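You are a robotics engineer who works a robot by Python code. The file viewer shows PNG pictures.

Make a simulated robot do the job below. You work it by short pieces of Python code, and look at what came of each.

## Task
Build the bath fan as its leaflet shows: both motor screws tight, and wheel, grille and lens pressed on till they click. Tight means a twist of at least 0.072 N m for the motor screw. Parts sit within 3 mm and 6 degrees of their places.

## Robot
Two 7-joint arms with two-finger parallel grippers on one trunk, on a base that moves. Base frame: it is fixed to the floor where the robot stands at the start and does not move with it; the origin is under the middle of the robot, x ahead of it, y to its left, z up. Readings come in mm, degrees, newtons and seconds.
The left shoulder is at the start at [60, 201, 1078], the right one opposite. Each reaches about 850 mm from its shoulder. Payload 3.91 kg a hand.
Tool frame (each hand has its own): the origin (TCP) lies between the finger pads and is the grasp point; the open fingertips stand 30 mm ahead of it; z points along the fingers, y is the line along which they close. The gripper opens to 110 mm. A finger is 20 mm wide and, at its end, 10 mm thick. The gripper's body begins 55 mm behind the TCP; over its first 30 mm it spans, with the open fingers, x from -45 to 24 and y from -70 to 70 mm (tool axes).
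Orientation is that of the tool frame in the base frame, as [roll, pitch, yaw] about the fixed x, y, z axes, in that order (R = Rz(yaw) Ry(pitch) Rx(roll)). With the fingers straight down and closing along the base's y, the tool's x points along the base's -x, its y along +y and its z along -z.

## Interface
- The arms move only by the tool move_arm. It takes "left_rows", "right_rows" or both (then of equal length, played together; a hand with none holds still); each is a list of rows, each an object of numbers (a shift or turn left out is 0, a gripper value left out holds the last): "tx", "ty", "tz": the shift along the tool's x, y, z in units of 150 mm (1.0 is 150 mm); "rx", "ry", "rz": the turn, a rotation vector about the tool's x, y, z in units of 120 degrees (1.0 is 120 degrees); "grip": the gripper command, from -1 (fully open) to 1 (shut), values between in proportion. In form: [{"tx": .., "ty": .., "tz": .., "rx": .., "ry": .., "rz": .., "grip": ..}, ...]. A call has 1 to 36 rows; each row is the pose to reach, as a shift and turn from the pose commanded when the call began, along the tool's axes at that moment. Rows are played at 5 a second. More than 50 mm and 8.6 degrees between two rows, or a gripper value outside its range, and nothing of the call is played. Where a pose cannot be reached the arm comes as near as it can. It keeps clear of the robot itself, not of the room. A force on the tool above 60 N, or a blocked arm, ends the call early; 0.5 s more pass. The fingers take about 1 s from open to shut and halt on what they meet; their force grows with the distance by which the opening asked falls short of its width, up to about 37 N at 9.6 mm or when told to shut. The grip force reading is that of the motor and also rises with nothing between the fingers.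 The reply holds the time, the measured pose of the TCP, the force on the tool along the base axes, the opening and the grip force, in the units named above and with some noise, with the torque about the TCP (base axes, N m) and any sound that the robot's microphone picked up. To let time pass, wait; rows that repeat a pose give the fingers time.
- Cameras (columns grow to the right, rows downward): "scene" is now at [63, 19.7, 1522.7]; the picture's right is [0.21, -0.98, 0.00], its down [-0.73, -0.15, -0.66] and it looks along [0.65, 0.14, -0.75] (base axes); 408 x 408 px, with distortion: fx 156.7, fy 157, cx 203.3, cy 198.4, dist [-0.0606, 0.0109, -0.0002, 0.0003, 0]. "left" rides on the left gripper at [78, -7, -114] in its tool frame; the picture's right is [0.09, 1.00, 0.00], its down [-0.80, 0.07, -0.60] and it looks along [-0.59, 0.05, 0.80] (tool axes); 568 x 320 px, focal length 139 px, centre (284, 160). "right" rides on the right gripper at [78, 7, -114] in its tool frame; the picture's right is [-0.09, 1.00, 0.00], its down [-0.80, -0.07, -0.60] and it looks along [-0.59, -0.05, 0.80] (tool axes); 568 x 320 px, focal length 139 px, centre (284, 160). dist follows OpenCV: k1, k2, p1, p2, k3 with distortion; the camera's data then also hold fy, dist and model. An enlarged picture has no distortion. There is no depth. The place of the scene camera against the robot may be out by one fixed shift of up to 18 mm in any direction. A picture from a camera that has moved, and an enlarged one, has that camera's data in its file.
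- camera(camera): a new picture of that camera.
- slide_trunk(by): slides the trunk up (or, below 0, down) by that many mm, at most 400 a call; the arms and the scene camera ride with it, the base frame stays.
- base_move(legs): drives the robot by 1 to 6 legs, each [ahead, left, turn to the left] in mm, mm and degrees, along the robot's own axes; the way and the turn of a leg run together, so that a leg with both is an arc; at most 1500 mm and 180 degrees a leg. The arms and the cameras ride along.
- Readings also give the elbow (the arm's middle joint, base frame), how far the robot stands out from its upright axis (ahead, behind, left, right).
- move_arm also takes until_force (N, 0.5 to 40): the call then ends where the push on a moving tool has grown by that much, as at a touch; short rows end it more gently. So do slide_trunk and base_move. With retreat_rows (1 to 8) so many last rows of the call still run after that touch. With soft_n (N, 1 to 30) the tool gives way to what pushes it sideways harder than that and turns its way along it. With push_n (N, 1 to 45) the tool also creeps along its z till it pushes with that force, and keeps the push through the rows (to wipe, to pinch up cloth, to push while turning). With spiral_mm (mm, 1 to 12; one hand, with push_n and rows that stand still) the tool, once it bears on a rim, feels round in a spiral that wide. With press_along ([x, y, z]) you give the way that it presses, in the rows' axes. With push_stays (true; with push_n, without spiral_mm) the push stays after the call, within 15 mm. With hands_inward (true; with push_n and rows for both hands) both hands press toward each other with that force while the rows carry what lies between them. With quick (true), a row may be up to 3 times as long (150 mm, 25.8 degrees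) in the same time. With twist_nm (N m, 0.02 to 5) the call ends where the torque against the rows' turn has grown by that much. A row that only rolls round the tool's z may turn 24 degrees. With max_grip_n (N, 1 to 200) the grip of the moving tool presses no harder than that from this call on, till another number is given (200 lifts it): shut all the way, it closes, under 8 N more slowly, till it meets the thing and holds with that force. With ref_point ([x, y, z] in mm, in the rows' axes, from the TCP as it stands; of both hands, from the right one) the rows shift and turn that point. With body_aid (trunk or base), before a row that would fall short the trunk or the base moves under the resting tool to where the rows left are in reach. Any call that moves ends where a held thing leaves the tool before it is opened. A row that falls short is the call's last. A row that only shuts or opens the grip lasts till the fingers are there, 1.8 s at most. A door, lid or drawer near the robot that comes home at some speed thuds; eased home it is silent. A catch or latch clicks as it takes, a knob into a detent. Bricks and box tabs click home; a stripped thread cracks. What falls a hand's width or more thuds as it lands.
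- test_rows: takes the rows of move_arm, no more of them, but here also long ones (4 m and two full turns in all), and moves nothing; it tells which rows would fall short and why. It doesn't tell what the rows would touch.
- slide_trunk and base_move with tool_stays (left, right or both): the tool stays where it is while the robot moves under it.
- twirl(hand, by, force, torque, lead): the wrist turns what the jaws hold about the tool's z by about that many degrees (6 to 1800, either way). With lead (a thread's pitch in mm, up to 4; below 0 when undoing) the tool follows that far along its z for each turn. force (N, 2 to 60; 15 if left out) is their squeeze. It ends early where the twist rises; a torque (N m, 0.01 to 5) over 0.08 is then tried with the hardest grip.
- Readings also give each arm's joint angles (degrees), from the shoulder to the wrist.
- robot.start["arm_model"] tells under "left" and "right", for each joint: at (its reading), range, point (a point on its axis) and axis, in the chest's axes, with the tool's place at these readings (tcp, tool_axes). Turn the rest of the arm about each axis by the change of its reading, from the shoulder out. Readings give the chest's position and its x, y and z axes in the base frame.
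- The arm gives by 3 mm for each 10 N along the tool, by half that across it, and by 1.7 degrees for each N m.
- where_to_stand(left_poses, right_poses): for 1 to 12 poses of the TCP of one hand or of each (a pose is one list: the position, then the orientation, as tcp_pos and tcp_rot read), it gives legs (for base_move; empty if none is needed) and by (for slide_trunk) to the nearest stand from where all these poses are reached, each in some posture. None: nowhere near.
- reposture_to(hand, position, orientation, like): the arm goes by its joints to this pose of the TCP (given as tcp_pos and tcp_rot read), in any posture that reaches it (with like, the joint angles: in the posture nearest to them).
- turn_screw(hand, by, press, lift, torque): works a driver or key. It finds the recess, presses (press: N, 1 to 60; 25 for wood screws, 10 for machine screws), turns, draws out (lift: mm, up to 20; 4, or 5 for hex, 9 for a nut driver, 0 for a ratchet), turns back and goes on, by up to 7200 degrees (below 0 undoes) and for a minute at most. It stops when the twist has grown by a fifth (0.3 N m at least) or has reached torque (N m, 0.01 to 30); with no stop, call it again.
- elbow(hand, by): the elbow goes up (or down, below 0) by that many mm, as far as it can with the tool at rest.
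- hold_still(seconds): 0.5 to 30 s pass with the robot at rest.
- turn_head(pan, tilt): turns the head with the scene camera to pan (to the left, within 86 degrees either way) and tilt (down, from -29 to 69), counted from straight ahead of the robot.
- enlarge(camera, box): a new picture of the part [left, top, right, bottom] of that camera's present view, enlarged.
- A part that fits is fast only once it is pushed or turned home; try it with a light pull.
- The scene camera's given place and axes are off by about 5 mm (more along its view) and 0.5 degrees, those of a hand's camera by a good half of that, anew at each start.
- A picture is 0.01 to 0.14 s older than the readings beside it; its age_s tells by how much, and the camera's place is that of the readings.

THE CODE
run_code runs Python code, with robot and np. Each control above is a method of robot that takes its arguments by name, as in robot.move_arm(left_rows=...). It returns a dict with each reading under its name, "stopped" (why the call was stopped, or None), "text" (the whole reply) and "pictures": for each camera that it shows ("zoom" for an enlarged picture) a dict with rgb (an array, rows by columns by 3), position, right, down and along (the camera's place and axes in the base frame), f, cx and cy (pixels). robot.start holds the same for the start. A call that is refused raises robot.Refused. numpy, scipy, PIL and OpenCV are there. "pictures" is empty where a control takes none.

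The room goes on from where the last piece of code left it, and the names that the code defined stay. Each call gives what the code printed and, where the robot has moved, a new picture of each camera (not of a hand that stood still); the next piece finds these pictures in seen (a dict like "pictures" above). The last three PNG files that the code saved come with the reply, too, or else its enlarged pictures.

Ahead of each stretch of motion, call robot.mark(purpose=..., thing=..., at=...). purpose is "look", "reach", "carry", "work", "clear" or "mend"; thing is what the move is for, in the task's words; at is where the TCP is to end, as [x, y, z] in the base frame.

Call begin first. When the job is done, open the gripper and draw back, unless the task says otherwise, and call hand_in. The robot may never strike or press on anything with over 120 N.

Request:
begin()

```text
The code runs in /workdir/runs/start0.
time_s: 0.0
left_tcp_pos: [397.8, 203.1, 1192.0]
left_tcp_rot: [180.0, -0.1, -179.9]
left_force: [-0.1, -0.1, 0.4]
left_moment: [0.0, -0.01, 0.0]
left_opening: 110.1
left_grip_force: 0.0
left_joint angles: [-17.0, 7.3, 1.1, 89.3, -19.2, 89.9, 19.2]
left_elbow: [100.6, 303.7, 1397.8]
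right_tcp_pos: [436.8, -85.0, 1185.2]
right_tcp_rot: [179.9, -0.1, 179.9]
right_force: [-0.1, -0.5, 0.0]
right_moment: [0.01, -0.02, -0.02]
right_opening: 110.0
right_grip_force: 0.1
right_joint angles: [-54.2, 25.1, -35.7, 79.1, -4.4, 87.1, 20.8]
right_elbow: [144.5, -195.8, 1409.6]
trunk travel left (down, up): [-522.0, 68.0]
robot x, y, heading: [0.0, 1.1, 0.1]
stands out: [485.0, 287.0, 377.0, 298.0]
chest position: [1.7, -0.5, 1078.2]
chest axes: [[1.0, 0.0, -0.0015], [0.0, 1.0, -0.0004], [0.0015, 0.0004, 1.0]]
head pan, tilt: [11.9, 48.5]
at 0 s; pictures: scene, right, left
```

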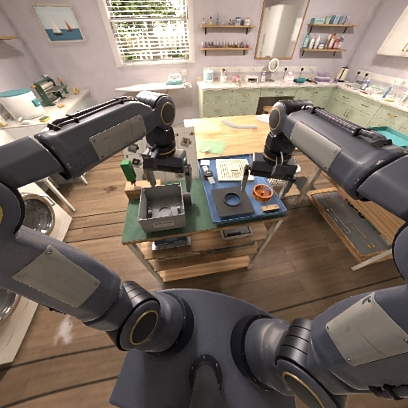

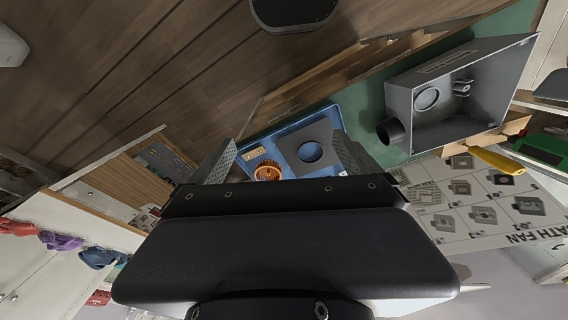

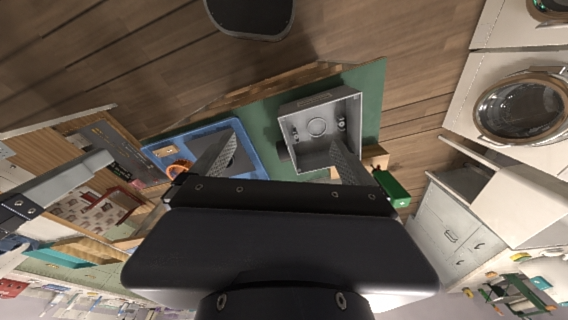

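```python
from PIL import Image
import cv2, json
print(robot.start.keys())
print({k:{a:b for a,b in v.items() if a!='rgb'} for k,v in robot.start['pictures'].items()})
print(robot.start['arm_model'])
r=robot.enlarge(camera='scene',box=[110,110,300,260])
print(r['text']); z=r['pictures']['zoom']; print({a:b for a,b in z.items() if a!='rgb'}, z['rgb'].shape)
r=robot.enlarge(camera='scene',box=[115,160,195,240])
r=robot.enlarge(camera='scene',box=[195,145,285,235])
```

```text
dict_keys(['stopped', 'text', 'time_s', 'left_tcp_pos', 'left_tcp_rot', 'left_force', 'left_moment', 'left_opening', 'left_grip_force', 'left_joint angles', 'left_elbow', 'right_tcp_pos', 'right_tcp_rot', 'right_force', 'right_moment', 'right_opening', 'right_grip_force', 'right_joint angles', 'right_elbow', 'trunk travel left (down, up)', 'robot x, y, heading', 'stands out', 'chest position', 'chest axes', 'head pan, tilt', 'pictures', 'arm_model'])
{'scene': {'position': array([  63. ,   19.7, 1522.7]), 'right': array([ 2.058e-01, -9.786e-01,  1.000e-04]), 'down': array([-0.7334, -0.1543, -0.662 ]), 'along': array([ 0.6479,  0.1362, -0.7495]), 'f': 156.7, 'cx': 203.3, 'cy': 198.4, 'fy': 157.0, 'dist': array([-0.0606,  0.0109, -0.0002,  0.0003,  0.    ]), 'model': 'radial', 'age_s': 0.079}, 'right': {'position': array([ 358.2,  -77.8, 1297.5]), 'right': array([8.860e-02, 9.961e-01, 6.000e-04]), 'down': array([ 0.8003, -0.0715,  0.5952]), 'along': array([ 0.593 , -0.0522, -0.8036]), 'f': 139.2, 'cx': 284.0, 'cy': 160.0, 'age_s': 0.082}, 'left': {'position': array([ 321. ,  197.6, 1306.8]), 'right': array([-8.700e-02,  9.962e-01,  2.000e-04]), 'down': array([0.8011, 0.0699, 0.5946]), 'along': array([ 0.5923,  0.0519, -0.8041]), 'f': 139.2, 'cx': 284.0, 'cy': 160.0, 'age_s': 0.077}}
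{'left': {'at': [-17.01, 7.26, 1.09, 89.28, -19.17, 89.91, 19.22], 'range': [[-129.0, 129.0], [-84.0, 118.0], [-147.0, 147.0], [2.0, 152.0], [-164.0, 164.0], [-115.0, 115.0], [-172.0, 172.0]], 'point': [[58.6, 145.8, -150.8], [58.4, 201.0, 0.4], [70.5, 231.9, 96.2], [98.8, 304.1, 319.7], [193.1, 271.2, 319.8], [393.4, 201.4, 319.8], [393.5, 201.4, 249.8]], 'axis': [[-0.0014, 0.3425, 0.9395], [0.2931, 0.8984, -0.3271], [-0.1194, -0.305, -0.9448], [0.3111, 0.8922, -0.3274], [-0.9443, 0.3292, -0.0001], [0.3292, 0.9443, 0.001], [-0.002, -0.0004, 1.0]], 'slides': [False, False, False, False, False, False, False], 'tcp': [393.8, 201.5, 114.8], 'tool_axes': [[-1.0, 0.0, -0.002], [0.0, 1.0, 0.0004], [0.002, 0.0004, -1.0]]}, 'right': {'at': [-54.24, 25.12, -35.73, 79.14, -4.42, 87.13, 20.77], 'range': [[-129.0, 129.0], [-84.0, 118.0], [-147.0, 147.0], [2.0, 152.0], [-164.0, 164.0], [-115.0, 115.0], [-172.0, 172.0]], 'point': [[58.6, -146.6, -150.9], [58.4, -201.8, 0.2], [83.4, -200.5, 98.5], [141.8, -197.5, 327.8], [235.1, -162.2, 323.0], [433.2, -87.1, 312.8], [433.4, -87.1, 242.8]], 'axis': [[0.0014, 0.3433, -0.9392], [-0.8117, 0.5489, 0.1994], [0.2467, 0.0128, 0.969], [-0.3499, 0.9337, 0.0768], [0.934, 0.354, -0.048], [-0.3544, 0.9351, -0.0003], [0.002, 0.0005, -1.0]], 'slides': [False, False, False, False, False, False, False], 'tcp': [433.6, -87.0, 107.8], 'tool_axes': [[-1.0, 0.0003, -0.002], [0.0003, 1.0, 0.0005], [0.002, 0.0005, -1.0]]}}
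2.07 times; it has an f, cx and cy of its own
{'position': array([  63. ,   19.7, 1522.7]), 'right': array([ 2.058e-01, -9.786e-01,  1.000e-04]), 'down': array([-0.7334, -0.1543, -0.662 ]), 'along': array([ 0.6479,  0.1362, -0.7495]), 'f': 323.6, 'cx': 200.3, 'cy': 233.1, 'age_s': 0.079} (408, 408, 3)
at 0 s; pictures: 002_zoom.png, 003_zoom.png, 004_zoom.png
```

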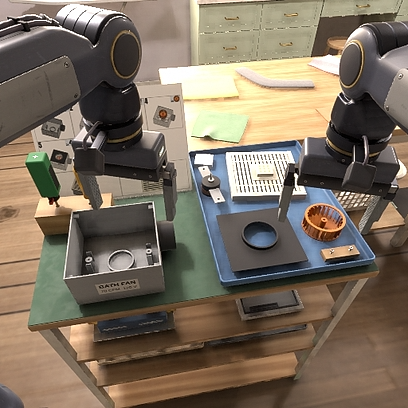

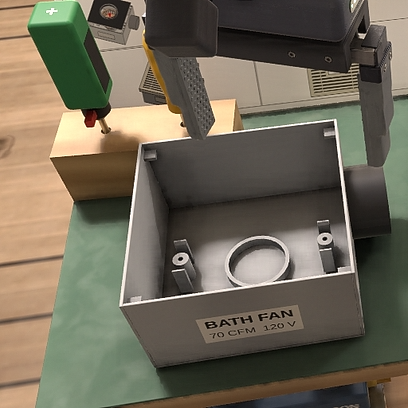

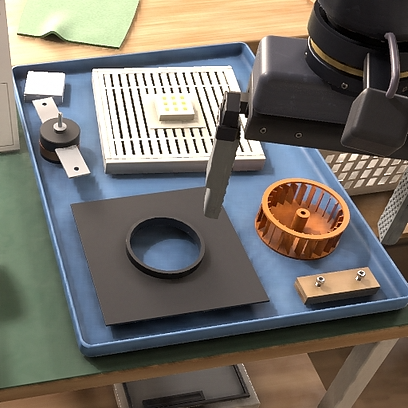

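```python
def zoom(cam,box,name=None,rot=False,scale=2):
    r=robot.enlarge(camera=cam,box=box)
    z=r['pictures']['zoom']
    if name:
        im=Image.fromarray(z['rgb'])
        if rot: im=im.rotate(180)
        im=im.resize((int(im.width*scale),int(im.height*scale)),Image.LANCZOS)
        im.save(name)
    return z
z=zoom('right',[395,140,568,265],'a.png',True)
z=zoom('scene',[118,120,198,200],'b.png')
z=zoom('right',[370,20,568,180],'c.png',True)
```

```text
at 0 s; pictures: a.png, b.png, c.png
```

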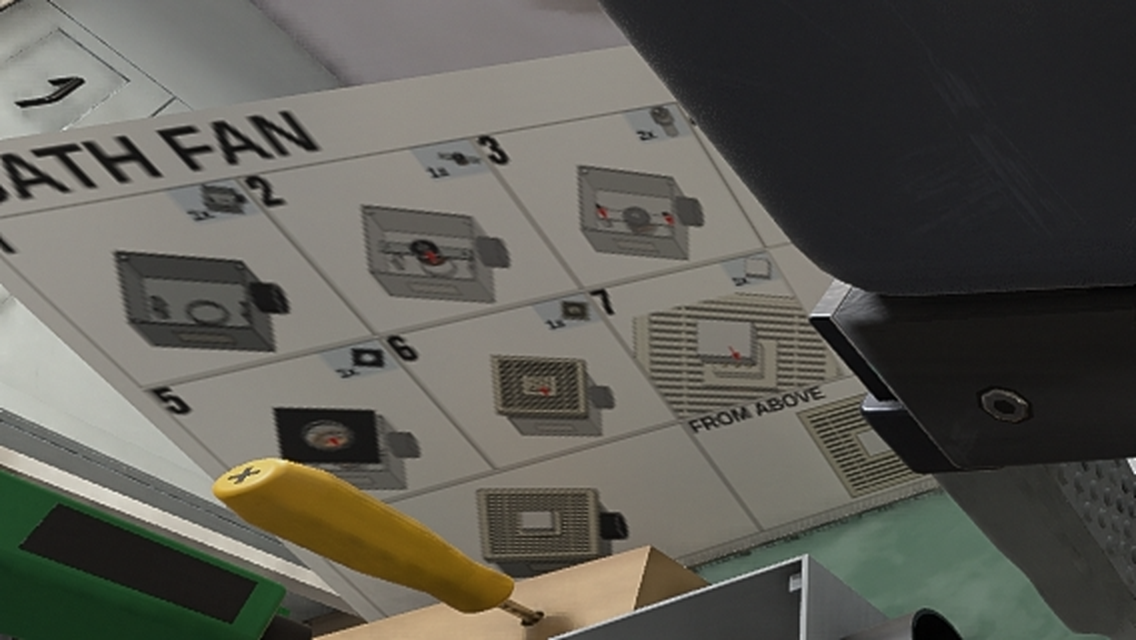

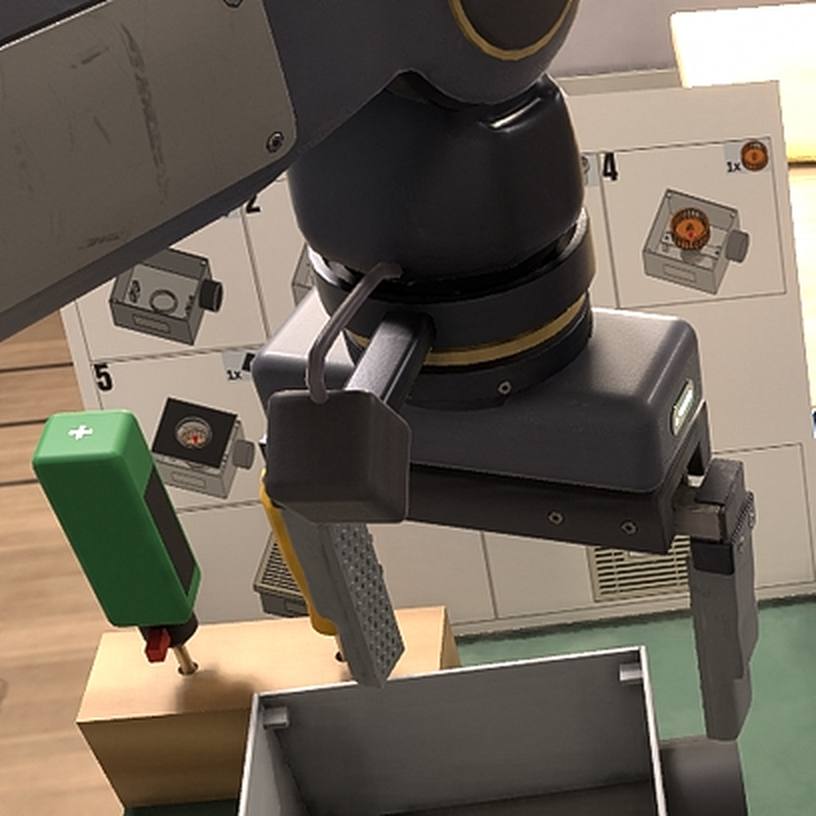

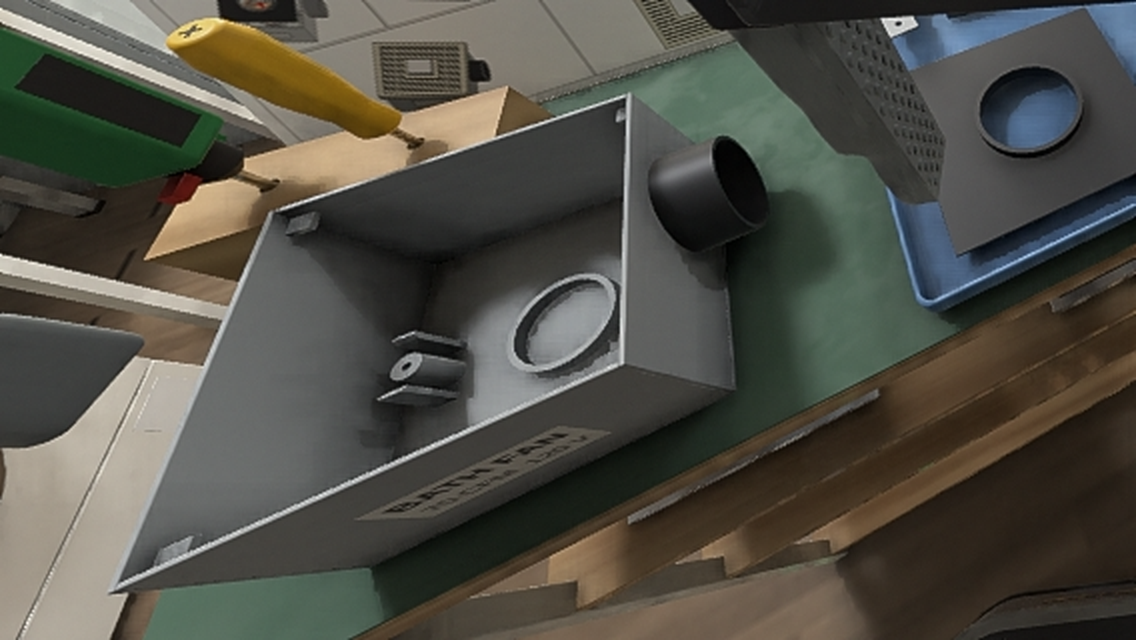

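```python
z=zoom('right',[450,185,520,250],'a.png',True)
z=zoom('right',[415,160,485,220],'b.png',True)
z=zoom('right',[460,145,535,215],'c.png',True)
```

```text
at 0 s; pictures: a.png, b.png, c.png
```

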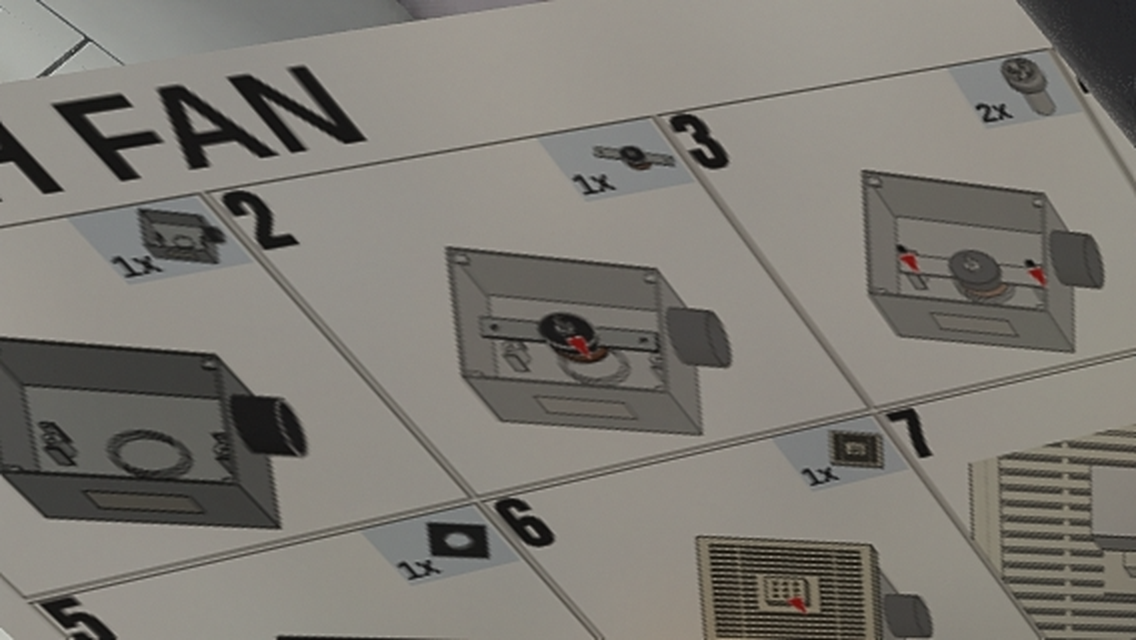

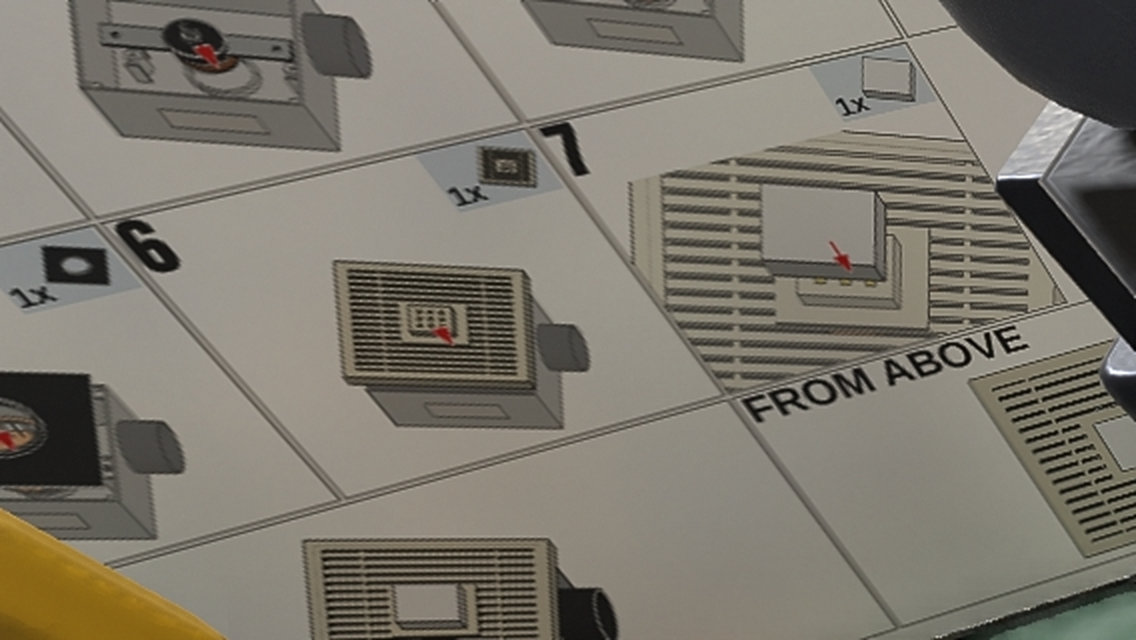

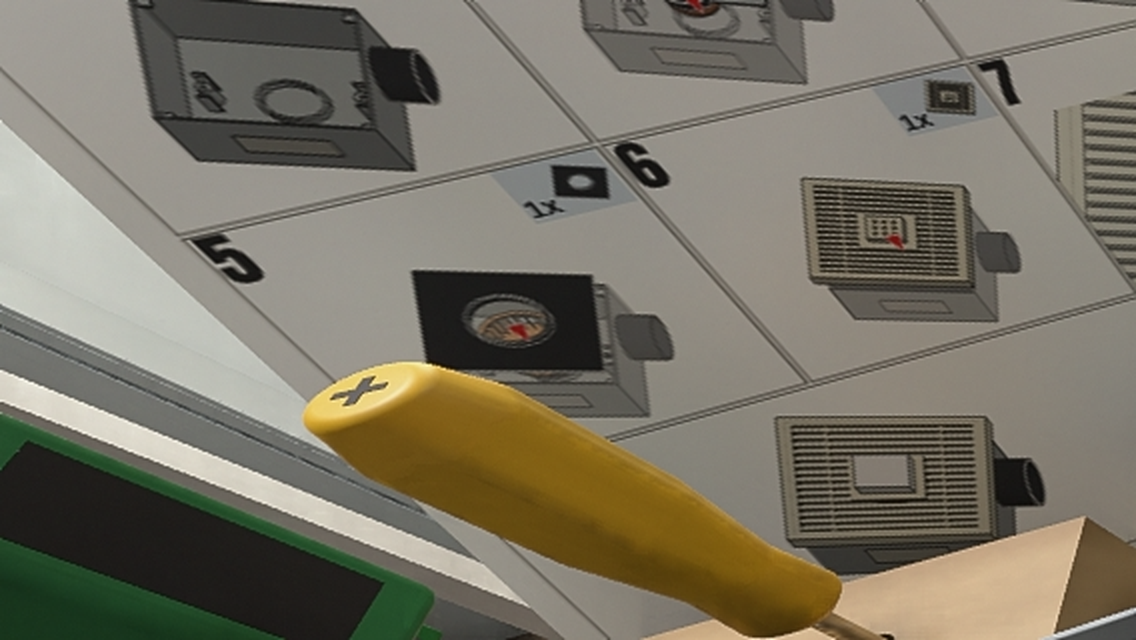

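```python
z=zoom('scene',[195,155,227,187],'a.png')
z=zoom('scene',[210,150,260,195],'b.png')
z=zoom('scene',[247,180,283,216],'c.png')
```

```text
at 0 s; pictures: a.png, b.png, c.png
```

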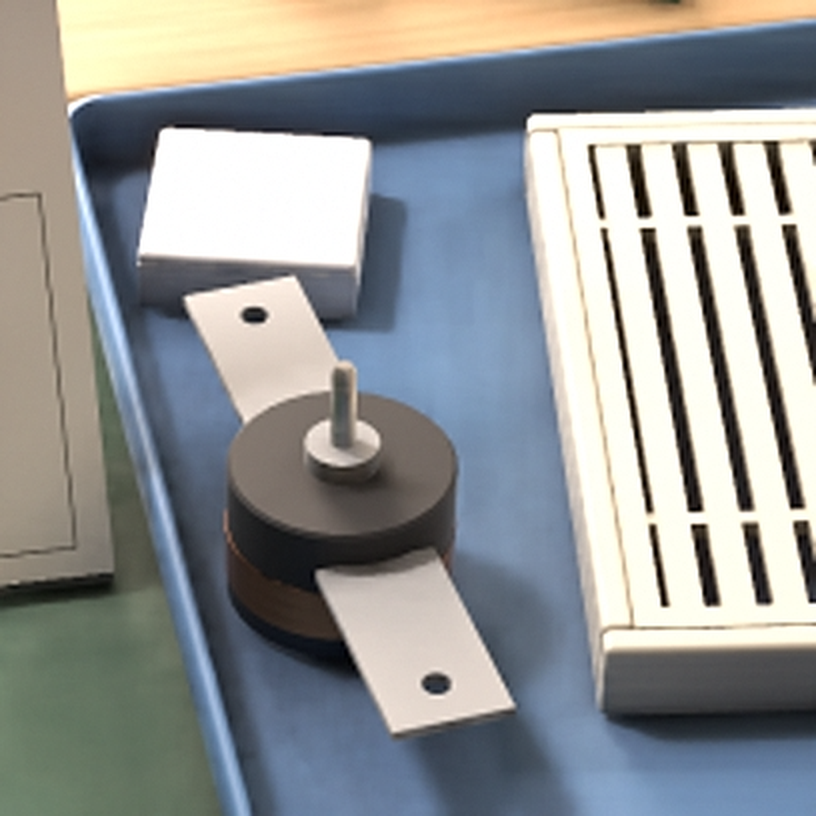

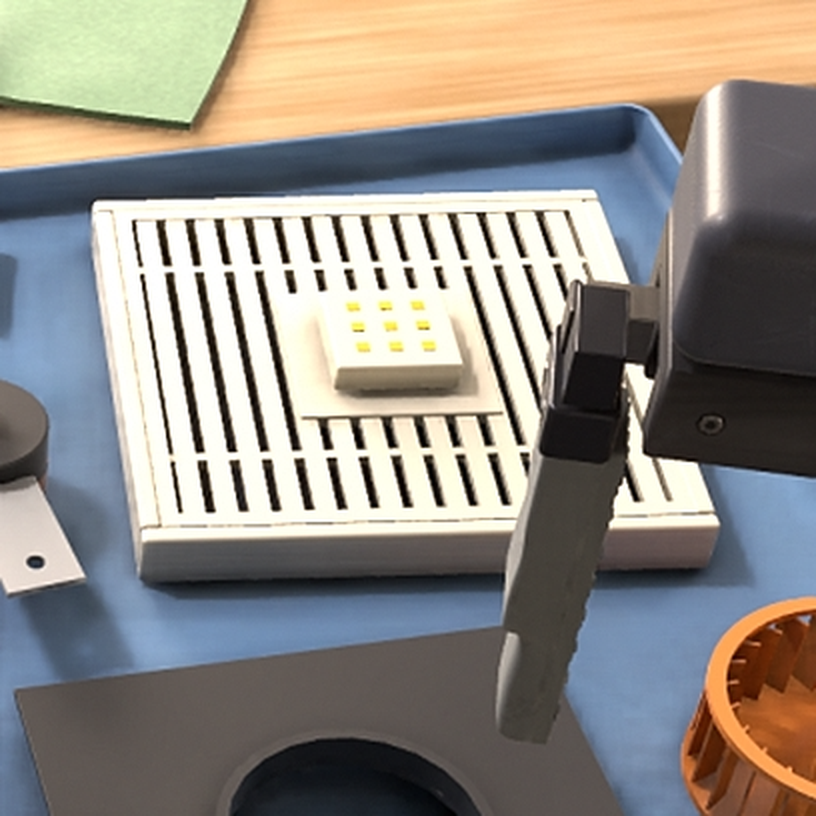

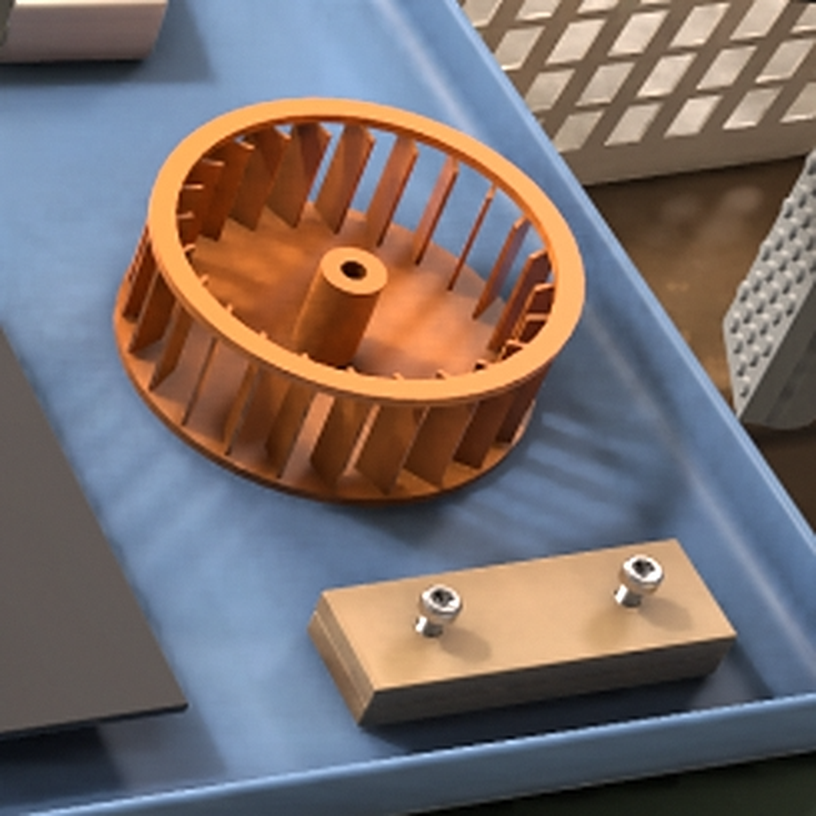

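```python
V={}
def view(key,cam,box,save=True,scale=2,gamma=1.0):
    r=robot.enlarge(camera=cam,box=box)
    z=r['pictures']['zoom']; z['cam']=cam; z['scale']=scale
    V[key]=z
    if save: show(key,gamma=gamma)
    return z
def show(key,gamma=1.0,pts=None,lines=None,name=None):
    z=V[key]; scale=z['scale']
    a=z['rgb']
    if gamma!=1: a=(255*(a/255.)**gamma).astype(np.uint8)
    im=np.array(Image.fromarray(a).resize((int(a.shape[1]*scale),int(a.shape[0]*scale)),Image.LANCZOS))
    if pts is not None:
        for p in pts:
            u=proj(key,p); cv2.drawMarker(im,(int(round(u[0])),int(round(u[1]))),(255,0,0),cv2.MARKER_CROSS,10,1)
    if lines is not None:
        for L in lines:
            u=np.array([proj(key,p) for p in L])
            cv2.polylines(im,[np.round(u*16).astype(np.int32)],False,(255,0,0),1,cv2.LINE_AA,4)
    Image.fromarray(im).save((name or key)+'.png')
from scipy.spatial.transform import Rotation as Rot
CORR={'scene':np.zeros(6),'left':np.zeros(6),'right':np.zeros(6)}  # shift (mm) and rotvec (deg) in camera axes
def campose(key,corr=None):
    z=V[key]; c=(corr or CORR)[z['cam']]
    R=np.array([z['right'],z['down'],z['along']]).T
    U,_,Vt=np.linalg.svd(R); R=U@Vt
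    return np.array(z['position'])+R@c[:3], R@Rot.from_rotvec(np.radians(c[3:])).as_matrix()
def ray(key,u,corr=None):
    z=V[key]; s=z['scale']; p,R=campose(key,corr)
    d=R@np.array([(u[0]/s-z['cx'])/z['f'],(u[1]/s-z['cy'])/z['f'],1.])
    return p,d/np.linalg.norm(d)
def proj(key,P,corr=None):
    z=V[key]; s=z['scale']; p,R=campose(key,corr)
    q=R.T@(np.array(P,float)-p)
    return np.array([(q[0]/q[2]*z['f']+z['cx'])*s,(q[1]/q[2]*z['f']+z['cy'])*s])
def atz(key,u,zz):
    p,d=ray(key,u); return p+d*(zz-p[2])/d[2]
def tri(*obs):
    A=np.zeros((3,3));b=np.zeros(3);rs=[]
    for k,u in obs:
        p,d=ray(k,u); M=np.eye(3)-np.outer(d,d); A+=M;b+=M@p; rs.append((p,M))
    X=np.linalg.solve(A,b)
    return X,[round(float(np.linalg.norm(M@(X-p))),1) for p,M in rs]
np.set_printoptions(precision=1,suppress=True,linewidth=160)
view('sH','scene',[133,178,193,238])
view('lH','left',[265,78,375,180])
view('rH','right',[375,25,545,165])
```

```text
at 0 s; pictures: sH.png, lH.png, rH.png
```

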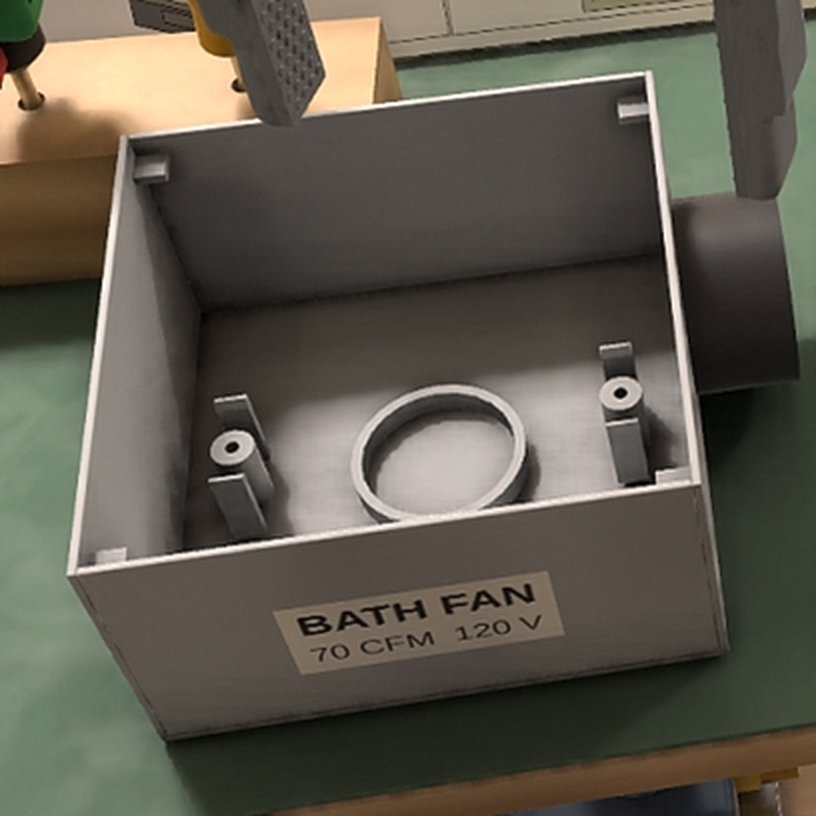

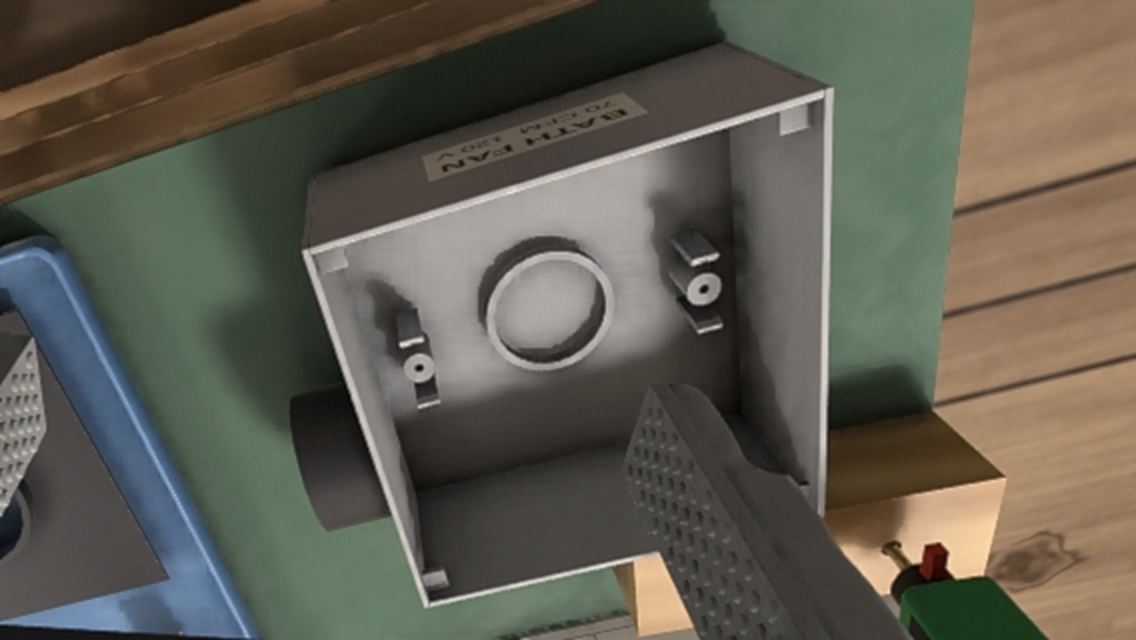

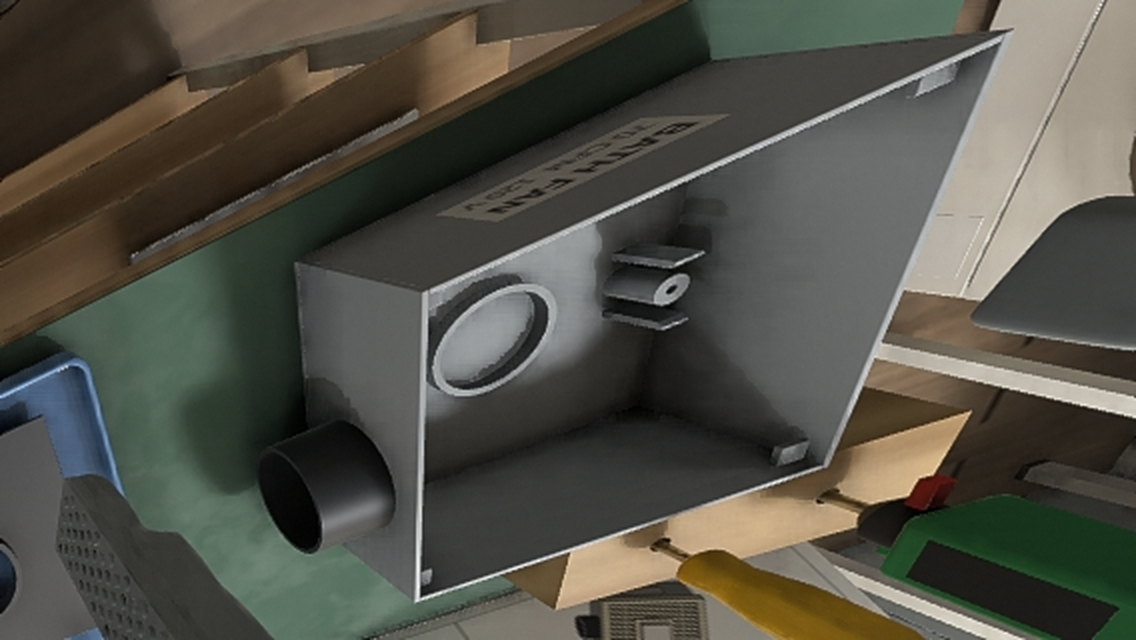

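```python
OBS={
'hNL':[('sH',(68,575)),('lH',(833,88)),('rH',(1012,30))],
'hNR':[('sH',(700,486)),('lH',(302,249)),('rH',(422,290))],
'hFR':[('sH',(651,71)),('lH',(424,607)),('rH',(415,602))],
'hFL':[('sH',(121,136)),('rH',(827,468))],
'bNL':[('sH',(166,742)),('lH',(724,42)),('rH',(710,60))],
'bNR':[('sH',(729,654)),('lH',(311,179)),('rH',(295,263))],
'postL':[('sH',(232,447.5)),('lH',(704,289)),('rH',(672,288.5))],
'postR':[('sH',(620.5,393)),('lH',(419,368))],
'holeE':[('sH',(31,102)),('lH',(891,548)),('rH',(827,496))],
'blkNL':[('lH',(1005,477)),('rH',(971,411))],
'blkFR':[('sH',(380,17)),('lH',(639,634)),('rH',(556,609))],
}
for k,o in OBS.items():
    print(k,*tri(*o), tri(*o[-2:])[0])
view('sT','scene',[208,178,283,228])
view('lT','left',[135,112,265,185])
view('rT','right',[232,100,355,182])
```

```text
hNL [364.8 371.9 968.5] [4.5, 4.8, 2.4] [365.3 376.2 967.1]
hNR [439.4 188.8 966.1] [5.4, 4.9, 3.4] [439.7 191.9 966.3]
hFR [621.4 262.2 970.6] [5.7, 4.8, 2.0] [623.6 266.8 968.8]
hFL [541.8 436.2 976.2] [1.4, 1.4] [541.8 436.2 976.2]
bNL [364.9 370.9 863.6] [5.1, 4.9, 2.8] [365.5 373.9 863.7]
bNR [441.5 189.4 860.8] [6.9, 5.1, 3.9] [441.9 192.7 862.6]
postL [465.5 382.1 901.1] [5.0, 5.0, 2.0] [466.9 386.9 899.1]
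postR [544.1 259.2 861.9] [2.0, 2.0] [544.1 259.2 861.9]
holeE [584.1 511.1 940.8] [3.8, 4.2, 0.6] [587.9 518.8 936.9]
blkNL [537.5 554.2 938.2] [1.8, 1.8] [537.5 554.2 938.2]
blkFR [659.9 395.1 940.3] [5.0, 4.7, 0.8] [664.5 402.4 935.7]
at 0 s; pictures: sT.png, lT.png, rT.png
```

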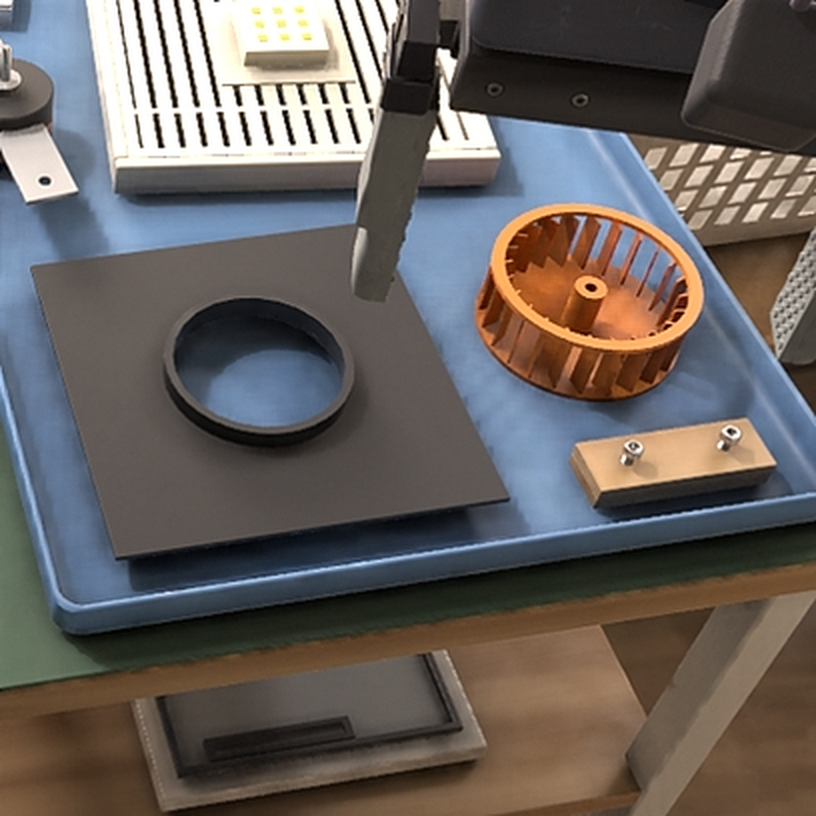

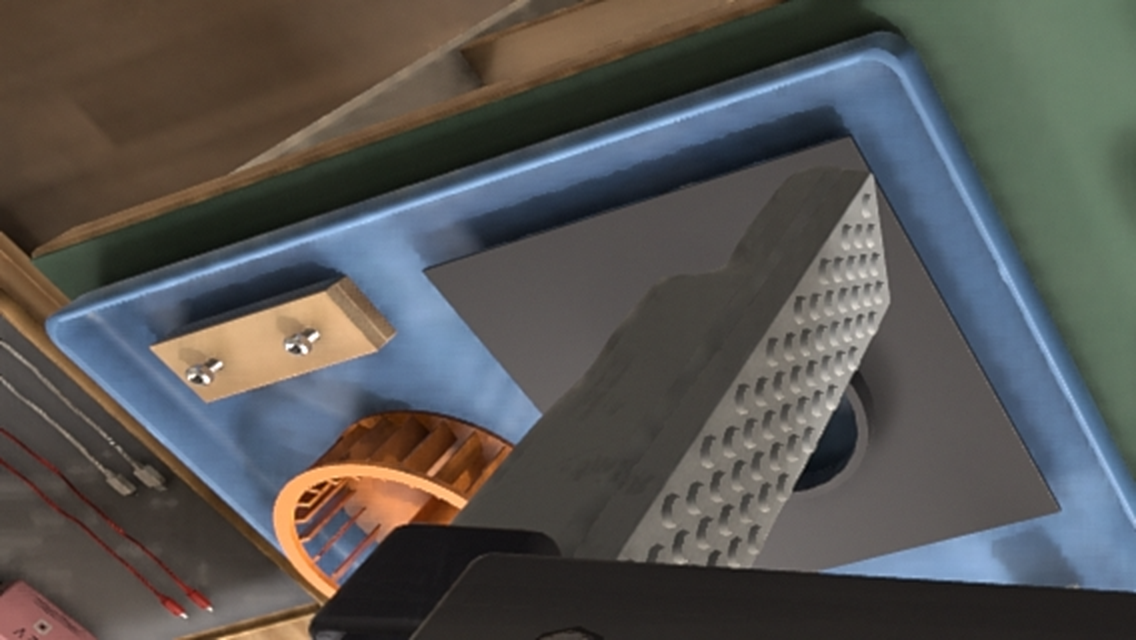

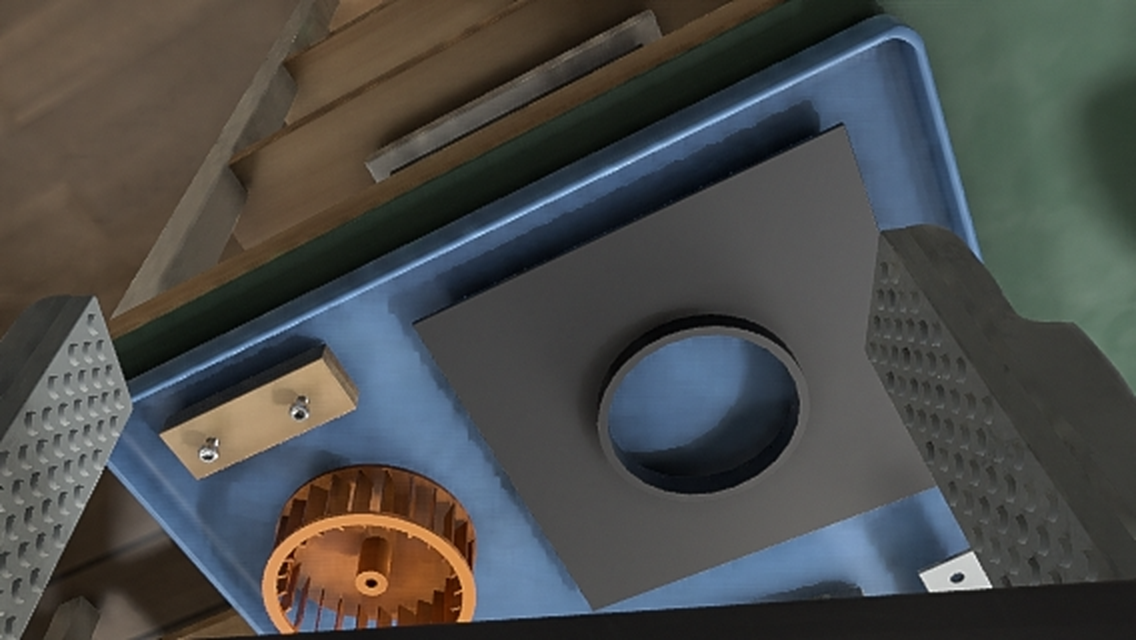

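```python
OBS.update({
'pNL':[('sT',(114,557)),('lT',(851,137)),('rT',(843,126))],
'pNR':[('sT',(510,498)),('lT',(424,270)),('rT',(414,323))],
'pFL':[('sT',(31,266)),('lT',(1060,510))],
'scr1':[('sT',(633.5,447)),('lT',(296,346)),('rT',(298.5,413))],
'scr2':[('sT',(731.5,432)),('lT',(197,377)),('rT',(208,455))],
'hub':[('sT',(591,287)),('rT',(371.5,583))],
'mh1':[('sT',(45,181)),('rT',(957,578))],
'sbNR':[('sT',(776,462)),('lT',(150,347)),('rT',(160,434))],
'sbFR':[('sT',(748,417)),('lT',(208,403)),('rT',(198,479))],
})
from scipy.optimize import least_squares
def bundle(OBS,extra=None,verbose=True):
    names=list(OBS)
    P0=np.array([tri(*OBS[k])[0] for k in names])
    cams=['scene','left','right']
    x0=np.concatenate([CORR[c] for c in cams]+[P0.ravel()])
    def unpack(x):
        return {c:x[6*i:6*i+6] for i,c in enumerate(cams)}, dict(zip(names,x[18:].reshape(-1,3)))
    def res(x):
        corr,P=unpack(x); r=[]
        for k in names:
            for key,u in OBS[k]:
                p,d=ray(key,u,corr); e=(P[k]-p); e=e-d*(e@d); r+=list(e/0.5)
        r+=list(corr['scene']/np.array([9,9,10,.4,.4,.4]))
        for c in ('left','right'): r+=list(corr[c]/np.array([2,2,2.5,.25,.25,.25]))
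        if extra: r+=extra(P)
        return np.array(r)
    s=least_squares(res,x0,loss='soft_l1',f_scale=2)
    corr,P=unpack(s.x); CORR.update(corr)
    if verbose:
        print({c:np.round(v,2).tolist() for c,v in corr.items()})
        for k in names: print(k,P[k],tri(*OBS[k])[1])
    return P
def extra(P):
    r=[]
    for g in (['hNL','hNR','hFR','hFL'],['bNL','bNR'],['postL','postR'],['pNL','pNR','pFL'],['scr1','scr2'],['sbNR','sbFR'],['holeE','blkNL','blkFR']):
        m=np.mean([P[k][2] for k in g]); r+=[(P[k][2]-m)/0.3 for k in g]
    r+=list((P['hNL']-P['bNL'])[:2]/0.5)+list((P['hNR']-P['bNR'])[:2]/0.5)
    r+=list((P['hNL']+P['hFR']-P['hNR']-P['hFL'])[:2]/0.5)
    return r
P=bundle(OBS,extra)
view('sD','scene',[115,152,155,192])
view('lD','left',[360,140,425,215])
view('rD','right',[480,110,568,180])
```

```text
{'scene': [-3.3, -1.95, 2.99, -0.08, -0.38, 0.12], 'left': [-0.55, -2.36, -2.25, 0.18, -0.02, 0.16], 'right': [0.78, 2.11, 1.94, 0.23, -0.15, 0.01]}
hNL [364.9 377.3 964.6] [0.4, 0.4, 0.3]
hNR [439.4 191.7 964.4] [0.2, 0.2, 0.4]
hFR [625.3 267.1 964.5] [0.1, 0.1, 0.0]
hFL [550.8 452.9 964.5] [0.4, 0.4]
bNL [364.7 376.7 859. ] [0.2, 0.3, 0.1]
bNR [440.4 192.1 859.2] [0.9, 0.3, 0.7]
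postL [467.4 389.3 894.1] [0.1, 0.1, 0.3]
postR [522.  255.1 894.1] [0.0, 0.0]
holeE [591.4 524.8 929.8] [0.0, 0.1, 0.2]
blkNL [541.  562.7 929.8] [0.0, 0.0]
blkFR [668.  404.9 929.9] [0.6, 0.6, 0.1]
pNL [515.5  45.1 877.1] [0.7, 0.4, 0.4]
pNR [ 587.1 -133.6  877.2] [0.3, 0.2, 0.3]
pFL [693.3 116.9 877.2] [0.0, 0.0]
scr1 [ 621.5 -189.5  888.2] [0.3, 0.2, 0.3]
scr2 [ 640.7 -236.1  888.2] [0.1, 0.1, 0.2]
hub [ 725.2 -172.9  889.8] [0.1, 0.1]
mh1 [744.2 118.8 893.4] [0.3, 0.3]
sbNR [ 634.5 -259.6  877.8] [0.4, 0.2, 0.3]
sbFR [ 662.  -248.8  877.7] [0.3, 0.4, 0.4]
at 0 s; pictures: sD.png, lD.png, rD.png
```

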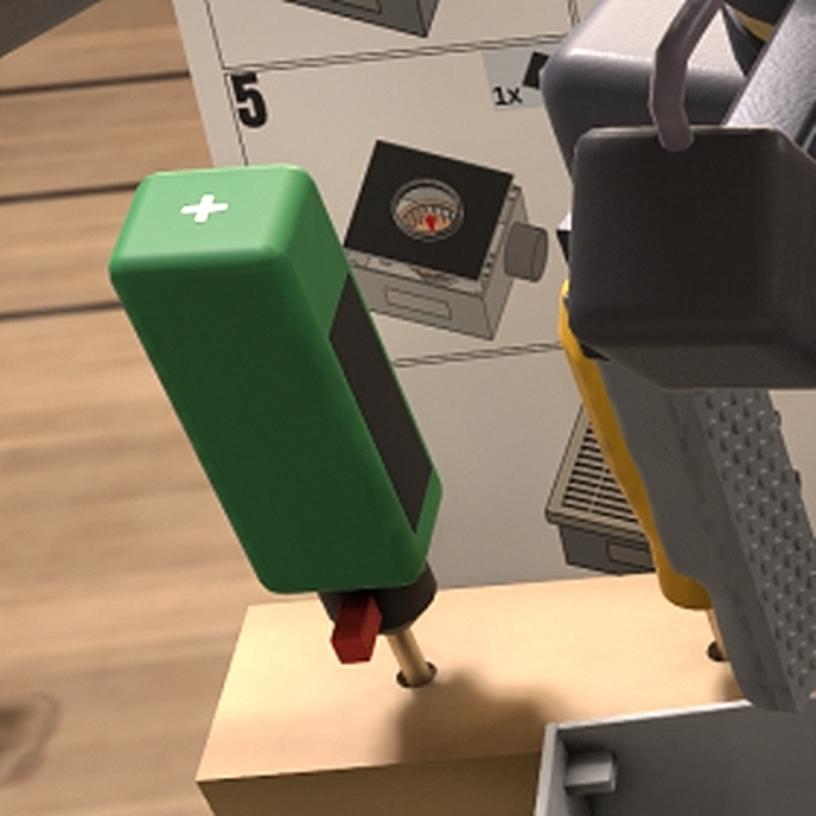

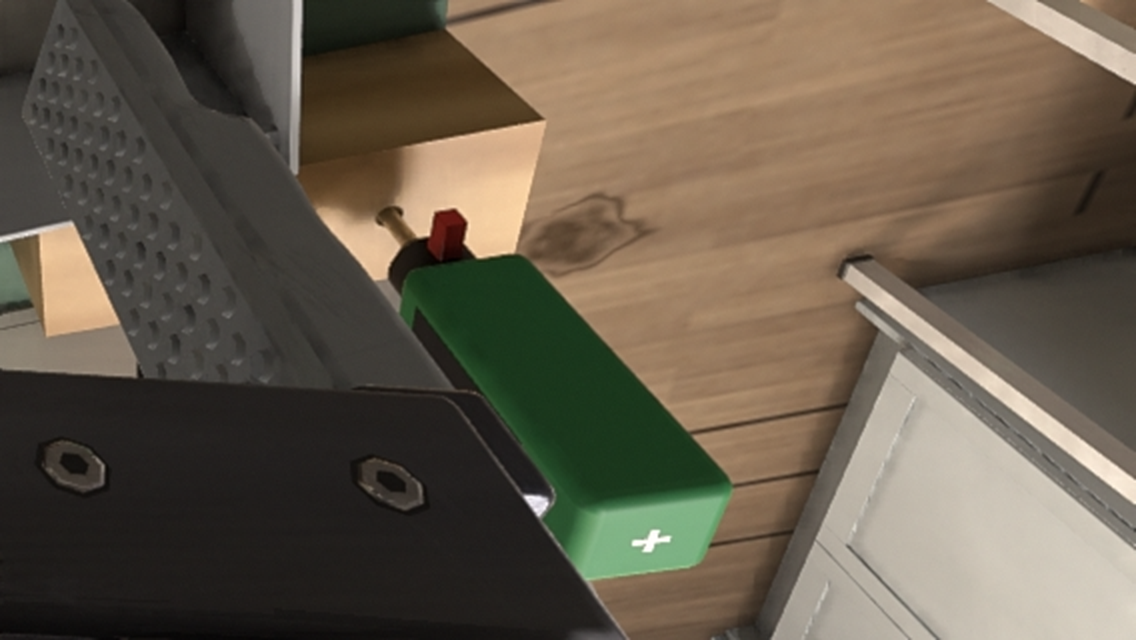

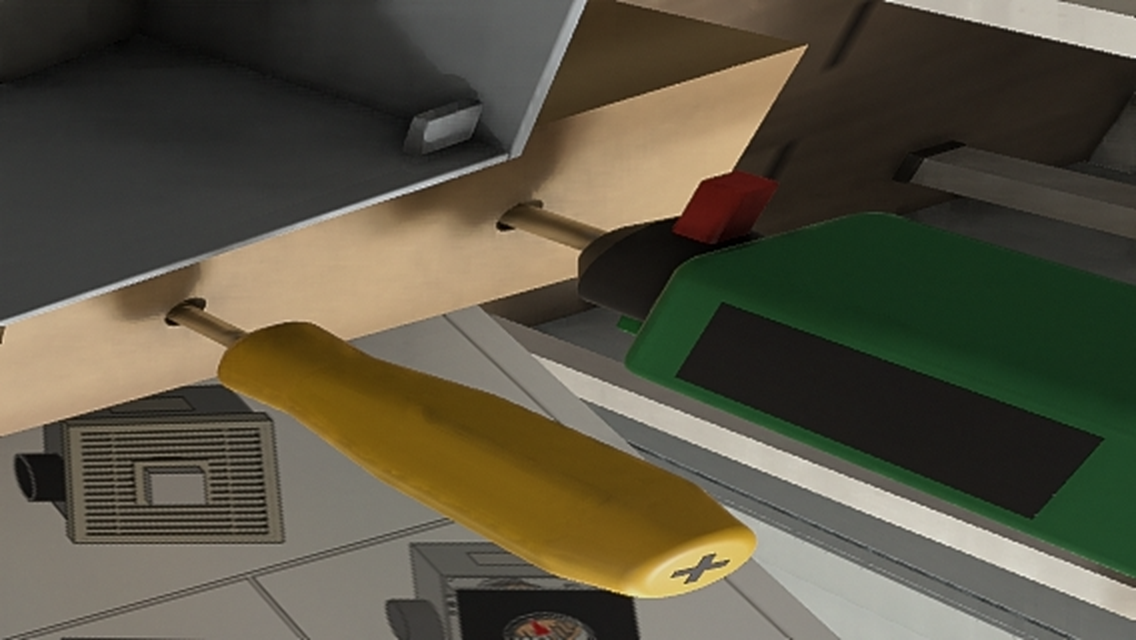

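```python
print('drv top',tri(('sD',(204,208)),('lD',(651,541))))
print('drv hole',tri(('sD',(416,675)),('lD',(389,215)),('rD',(520,216))))
view('sM','scene',[195,155,227,187])
view('sG','scene',[210,150,260,195])
view('sB','scene',[110,140,310,300])
```

```text
drv top (array([ 589.1,  521.2, 1088.3]), [0.0, 0.0])
drv hole (array([591.6, 525.2, 929.8]), [0.3, 0.4, 0.2])
at 0 s; pictures: sM.png, sG.png, sB.png
```

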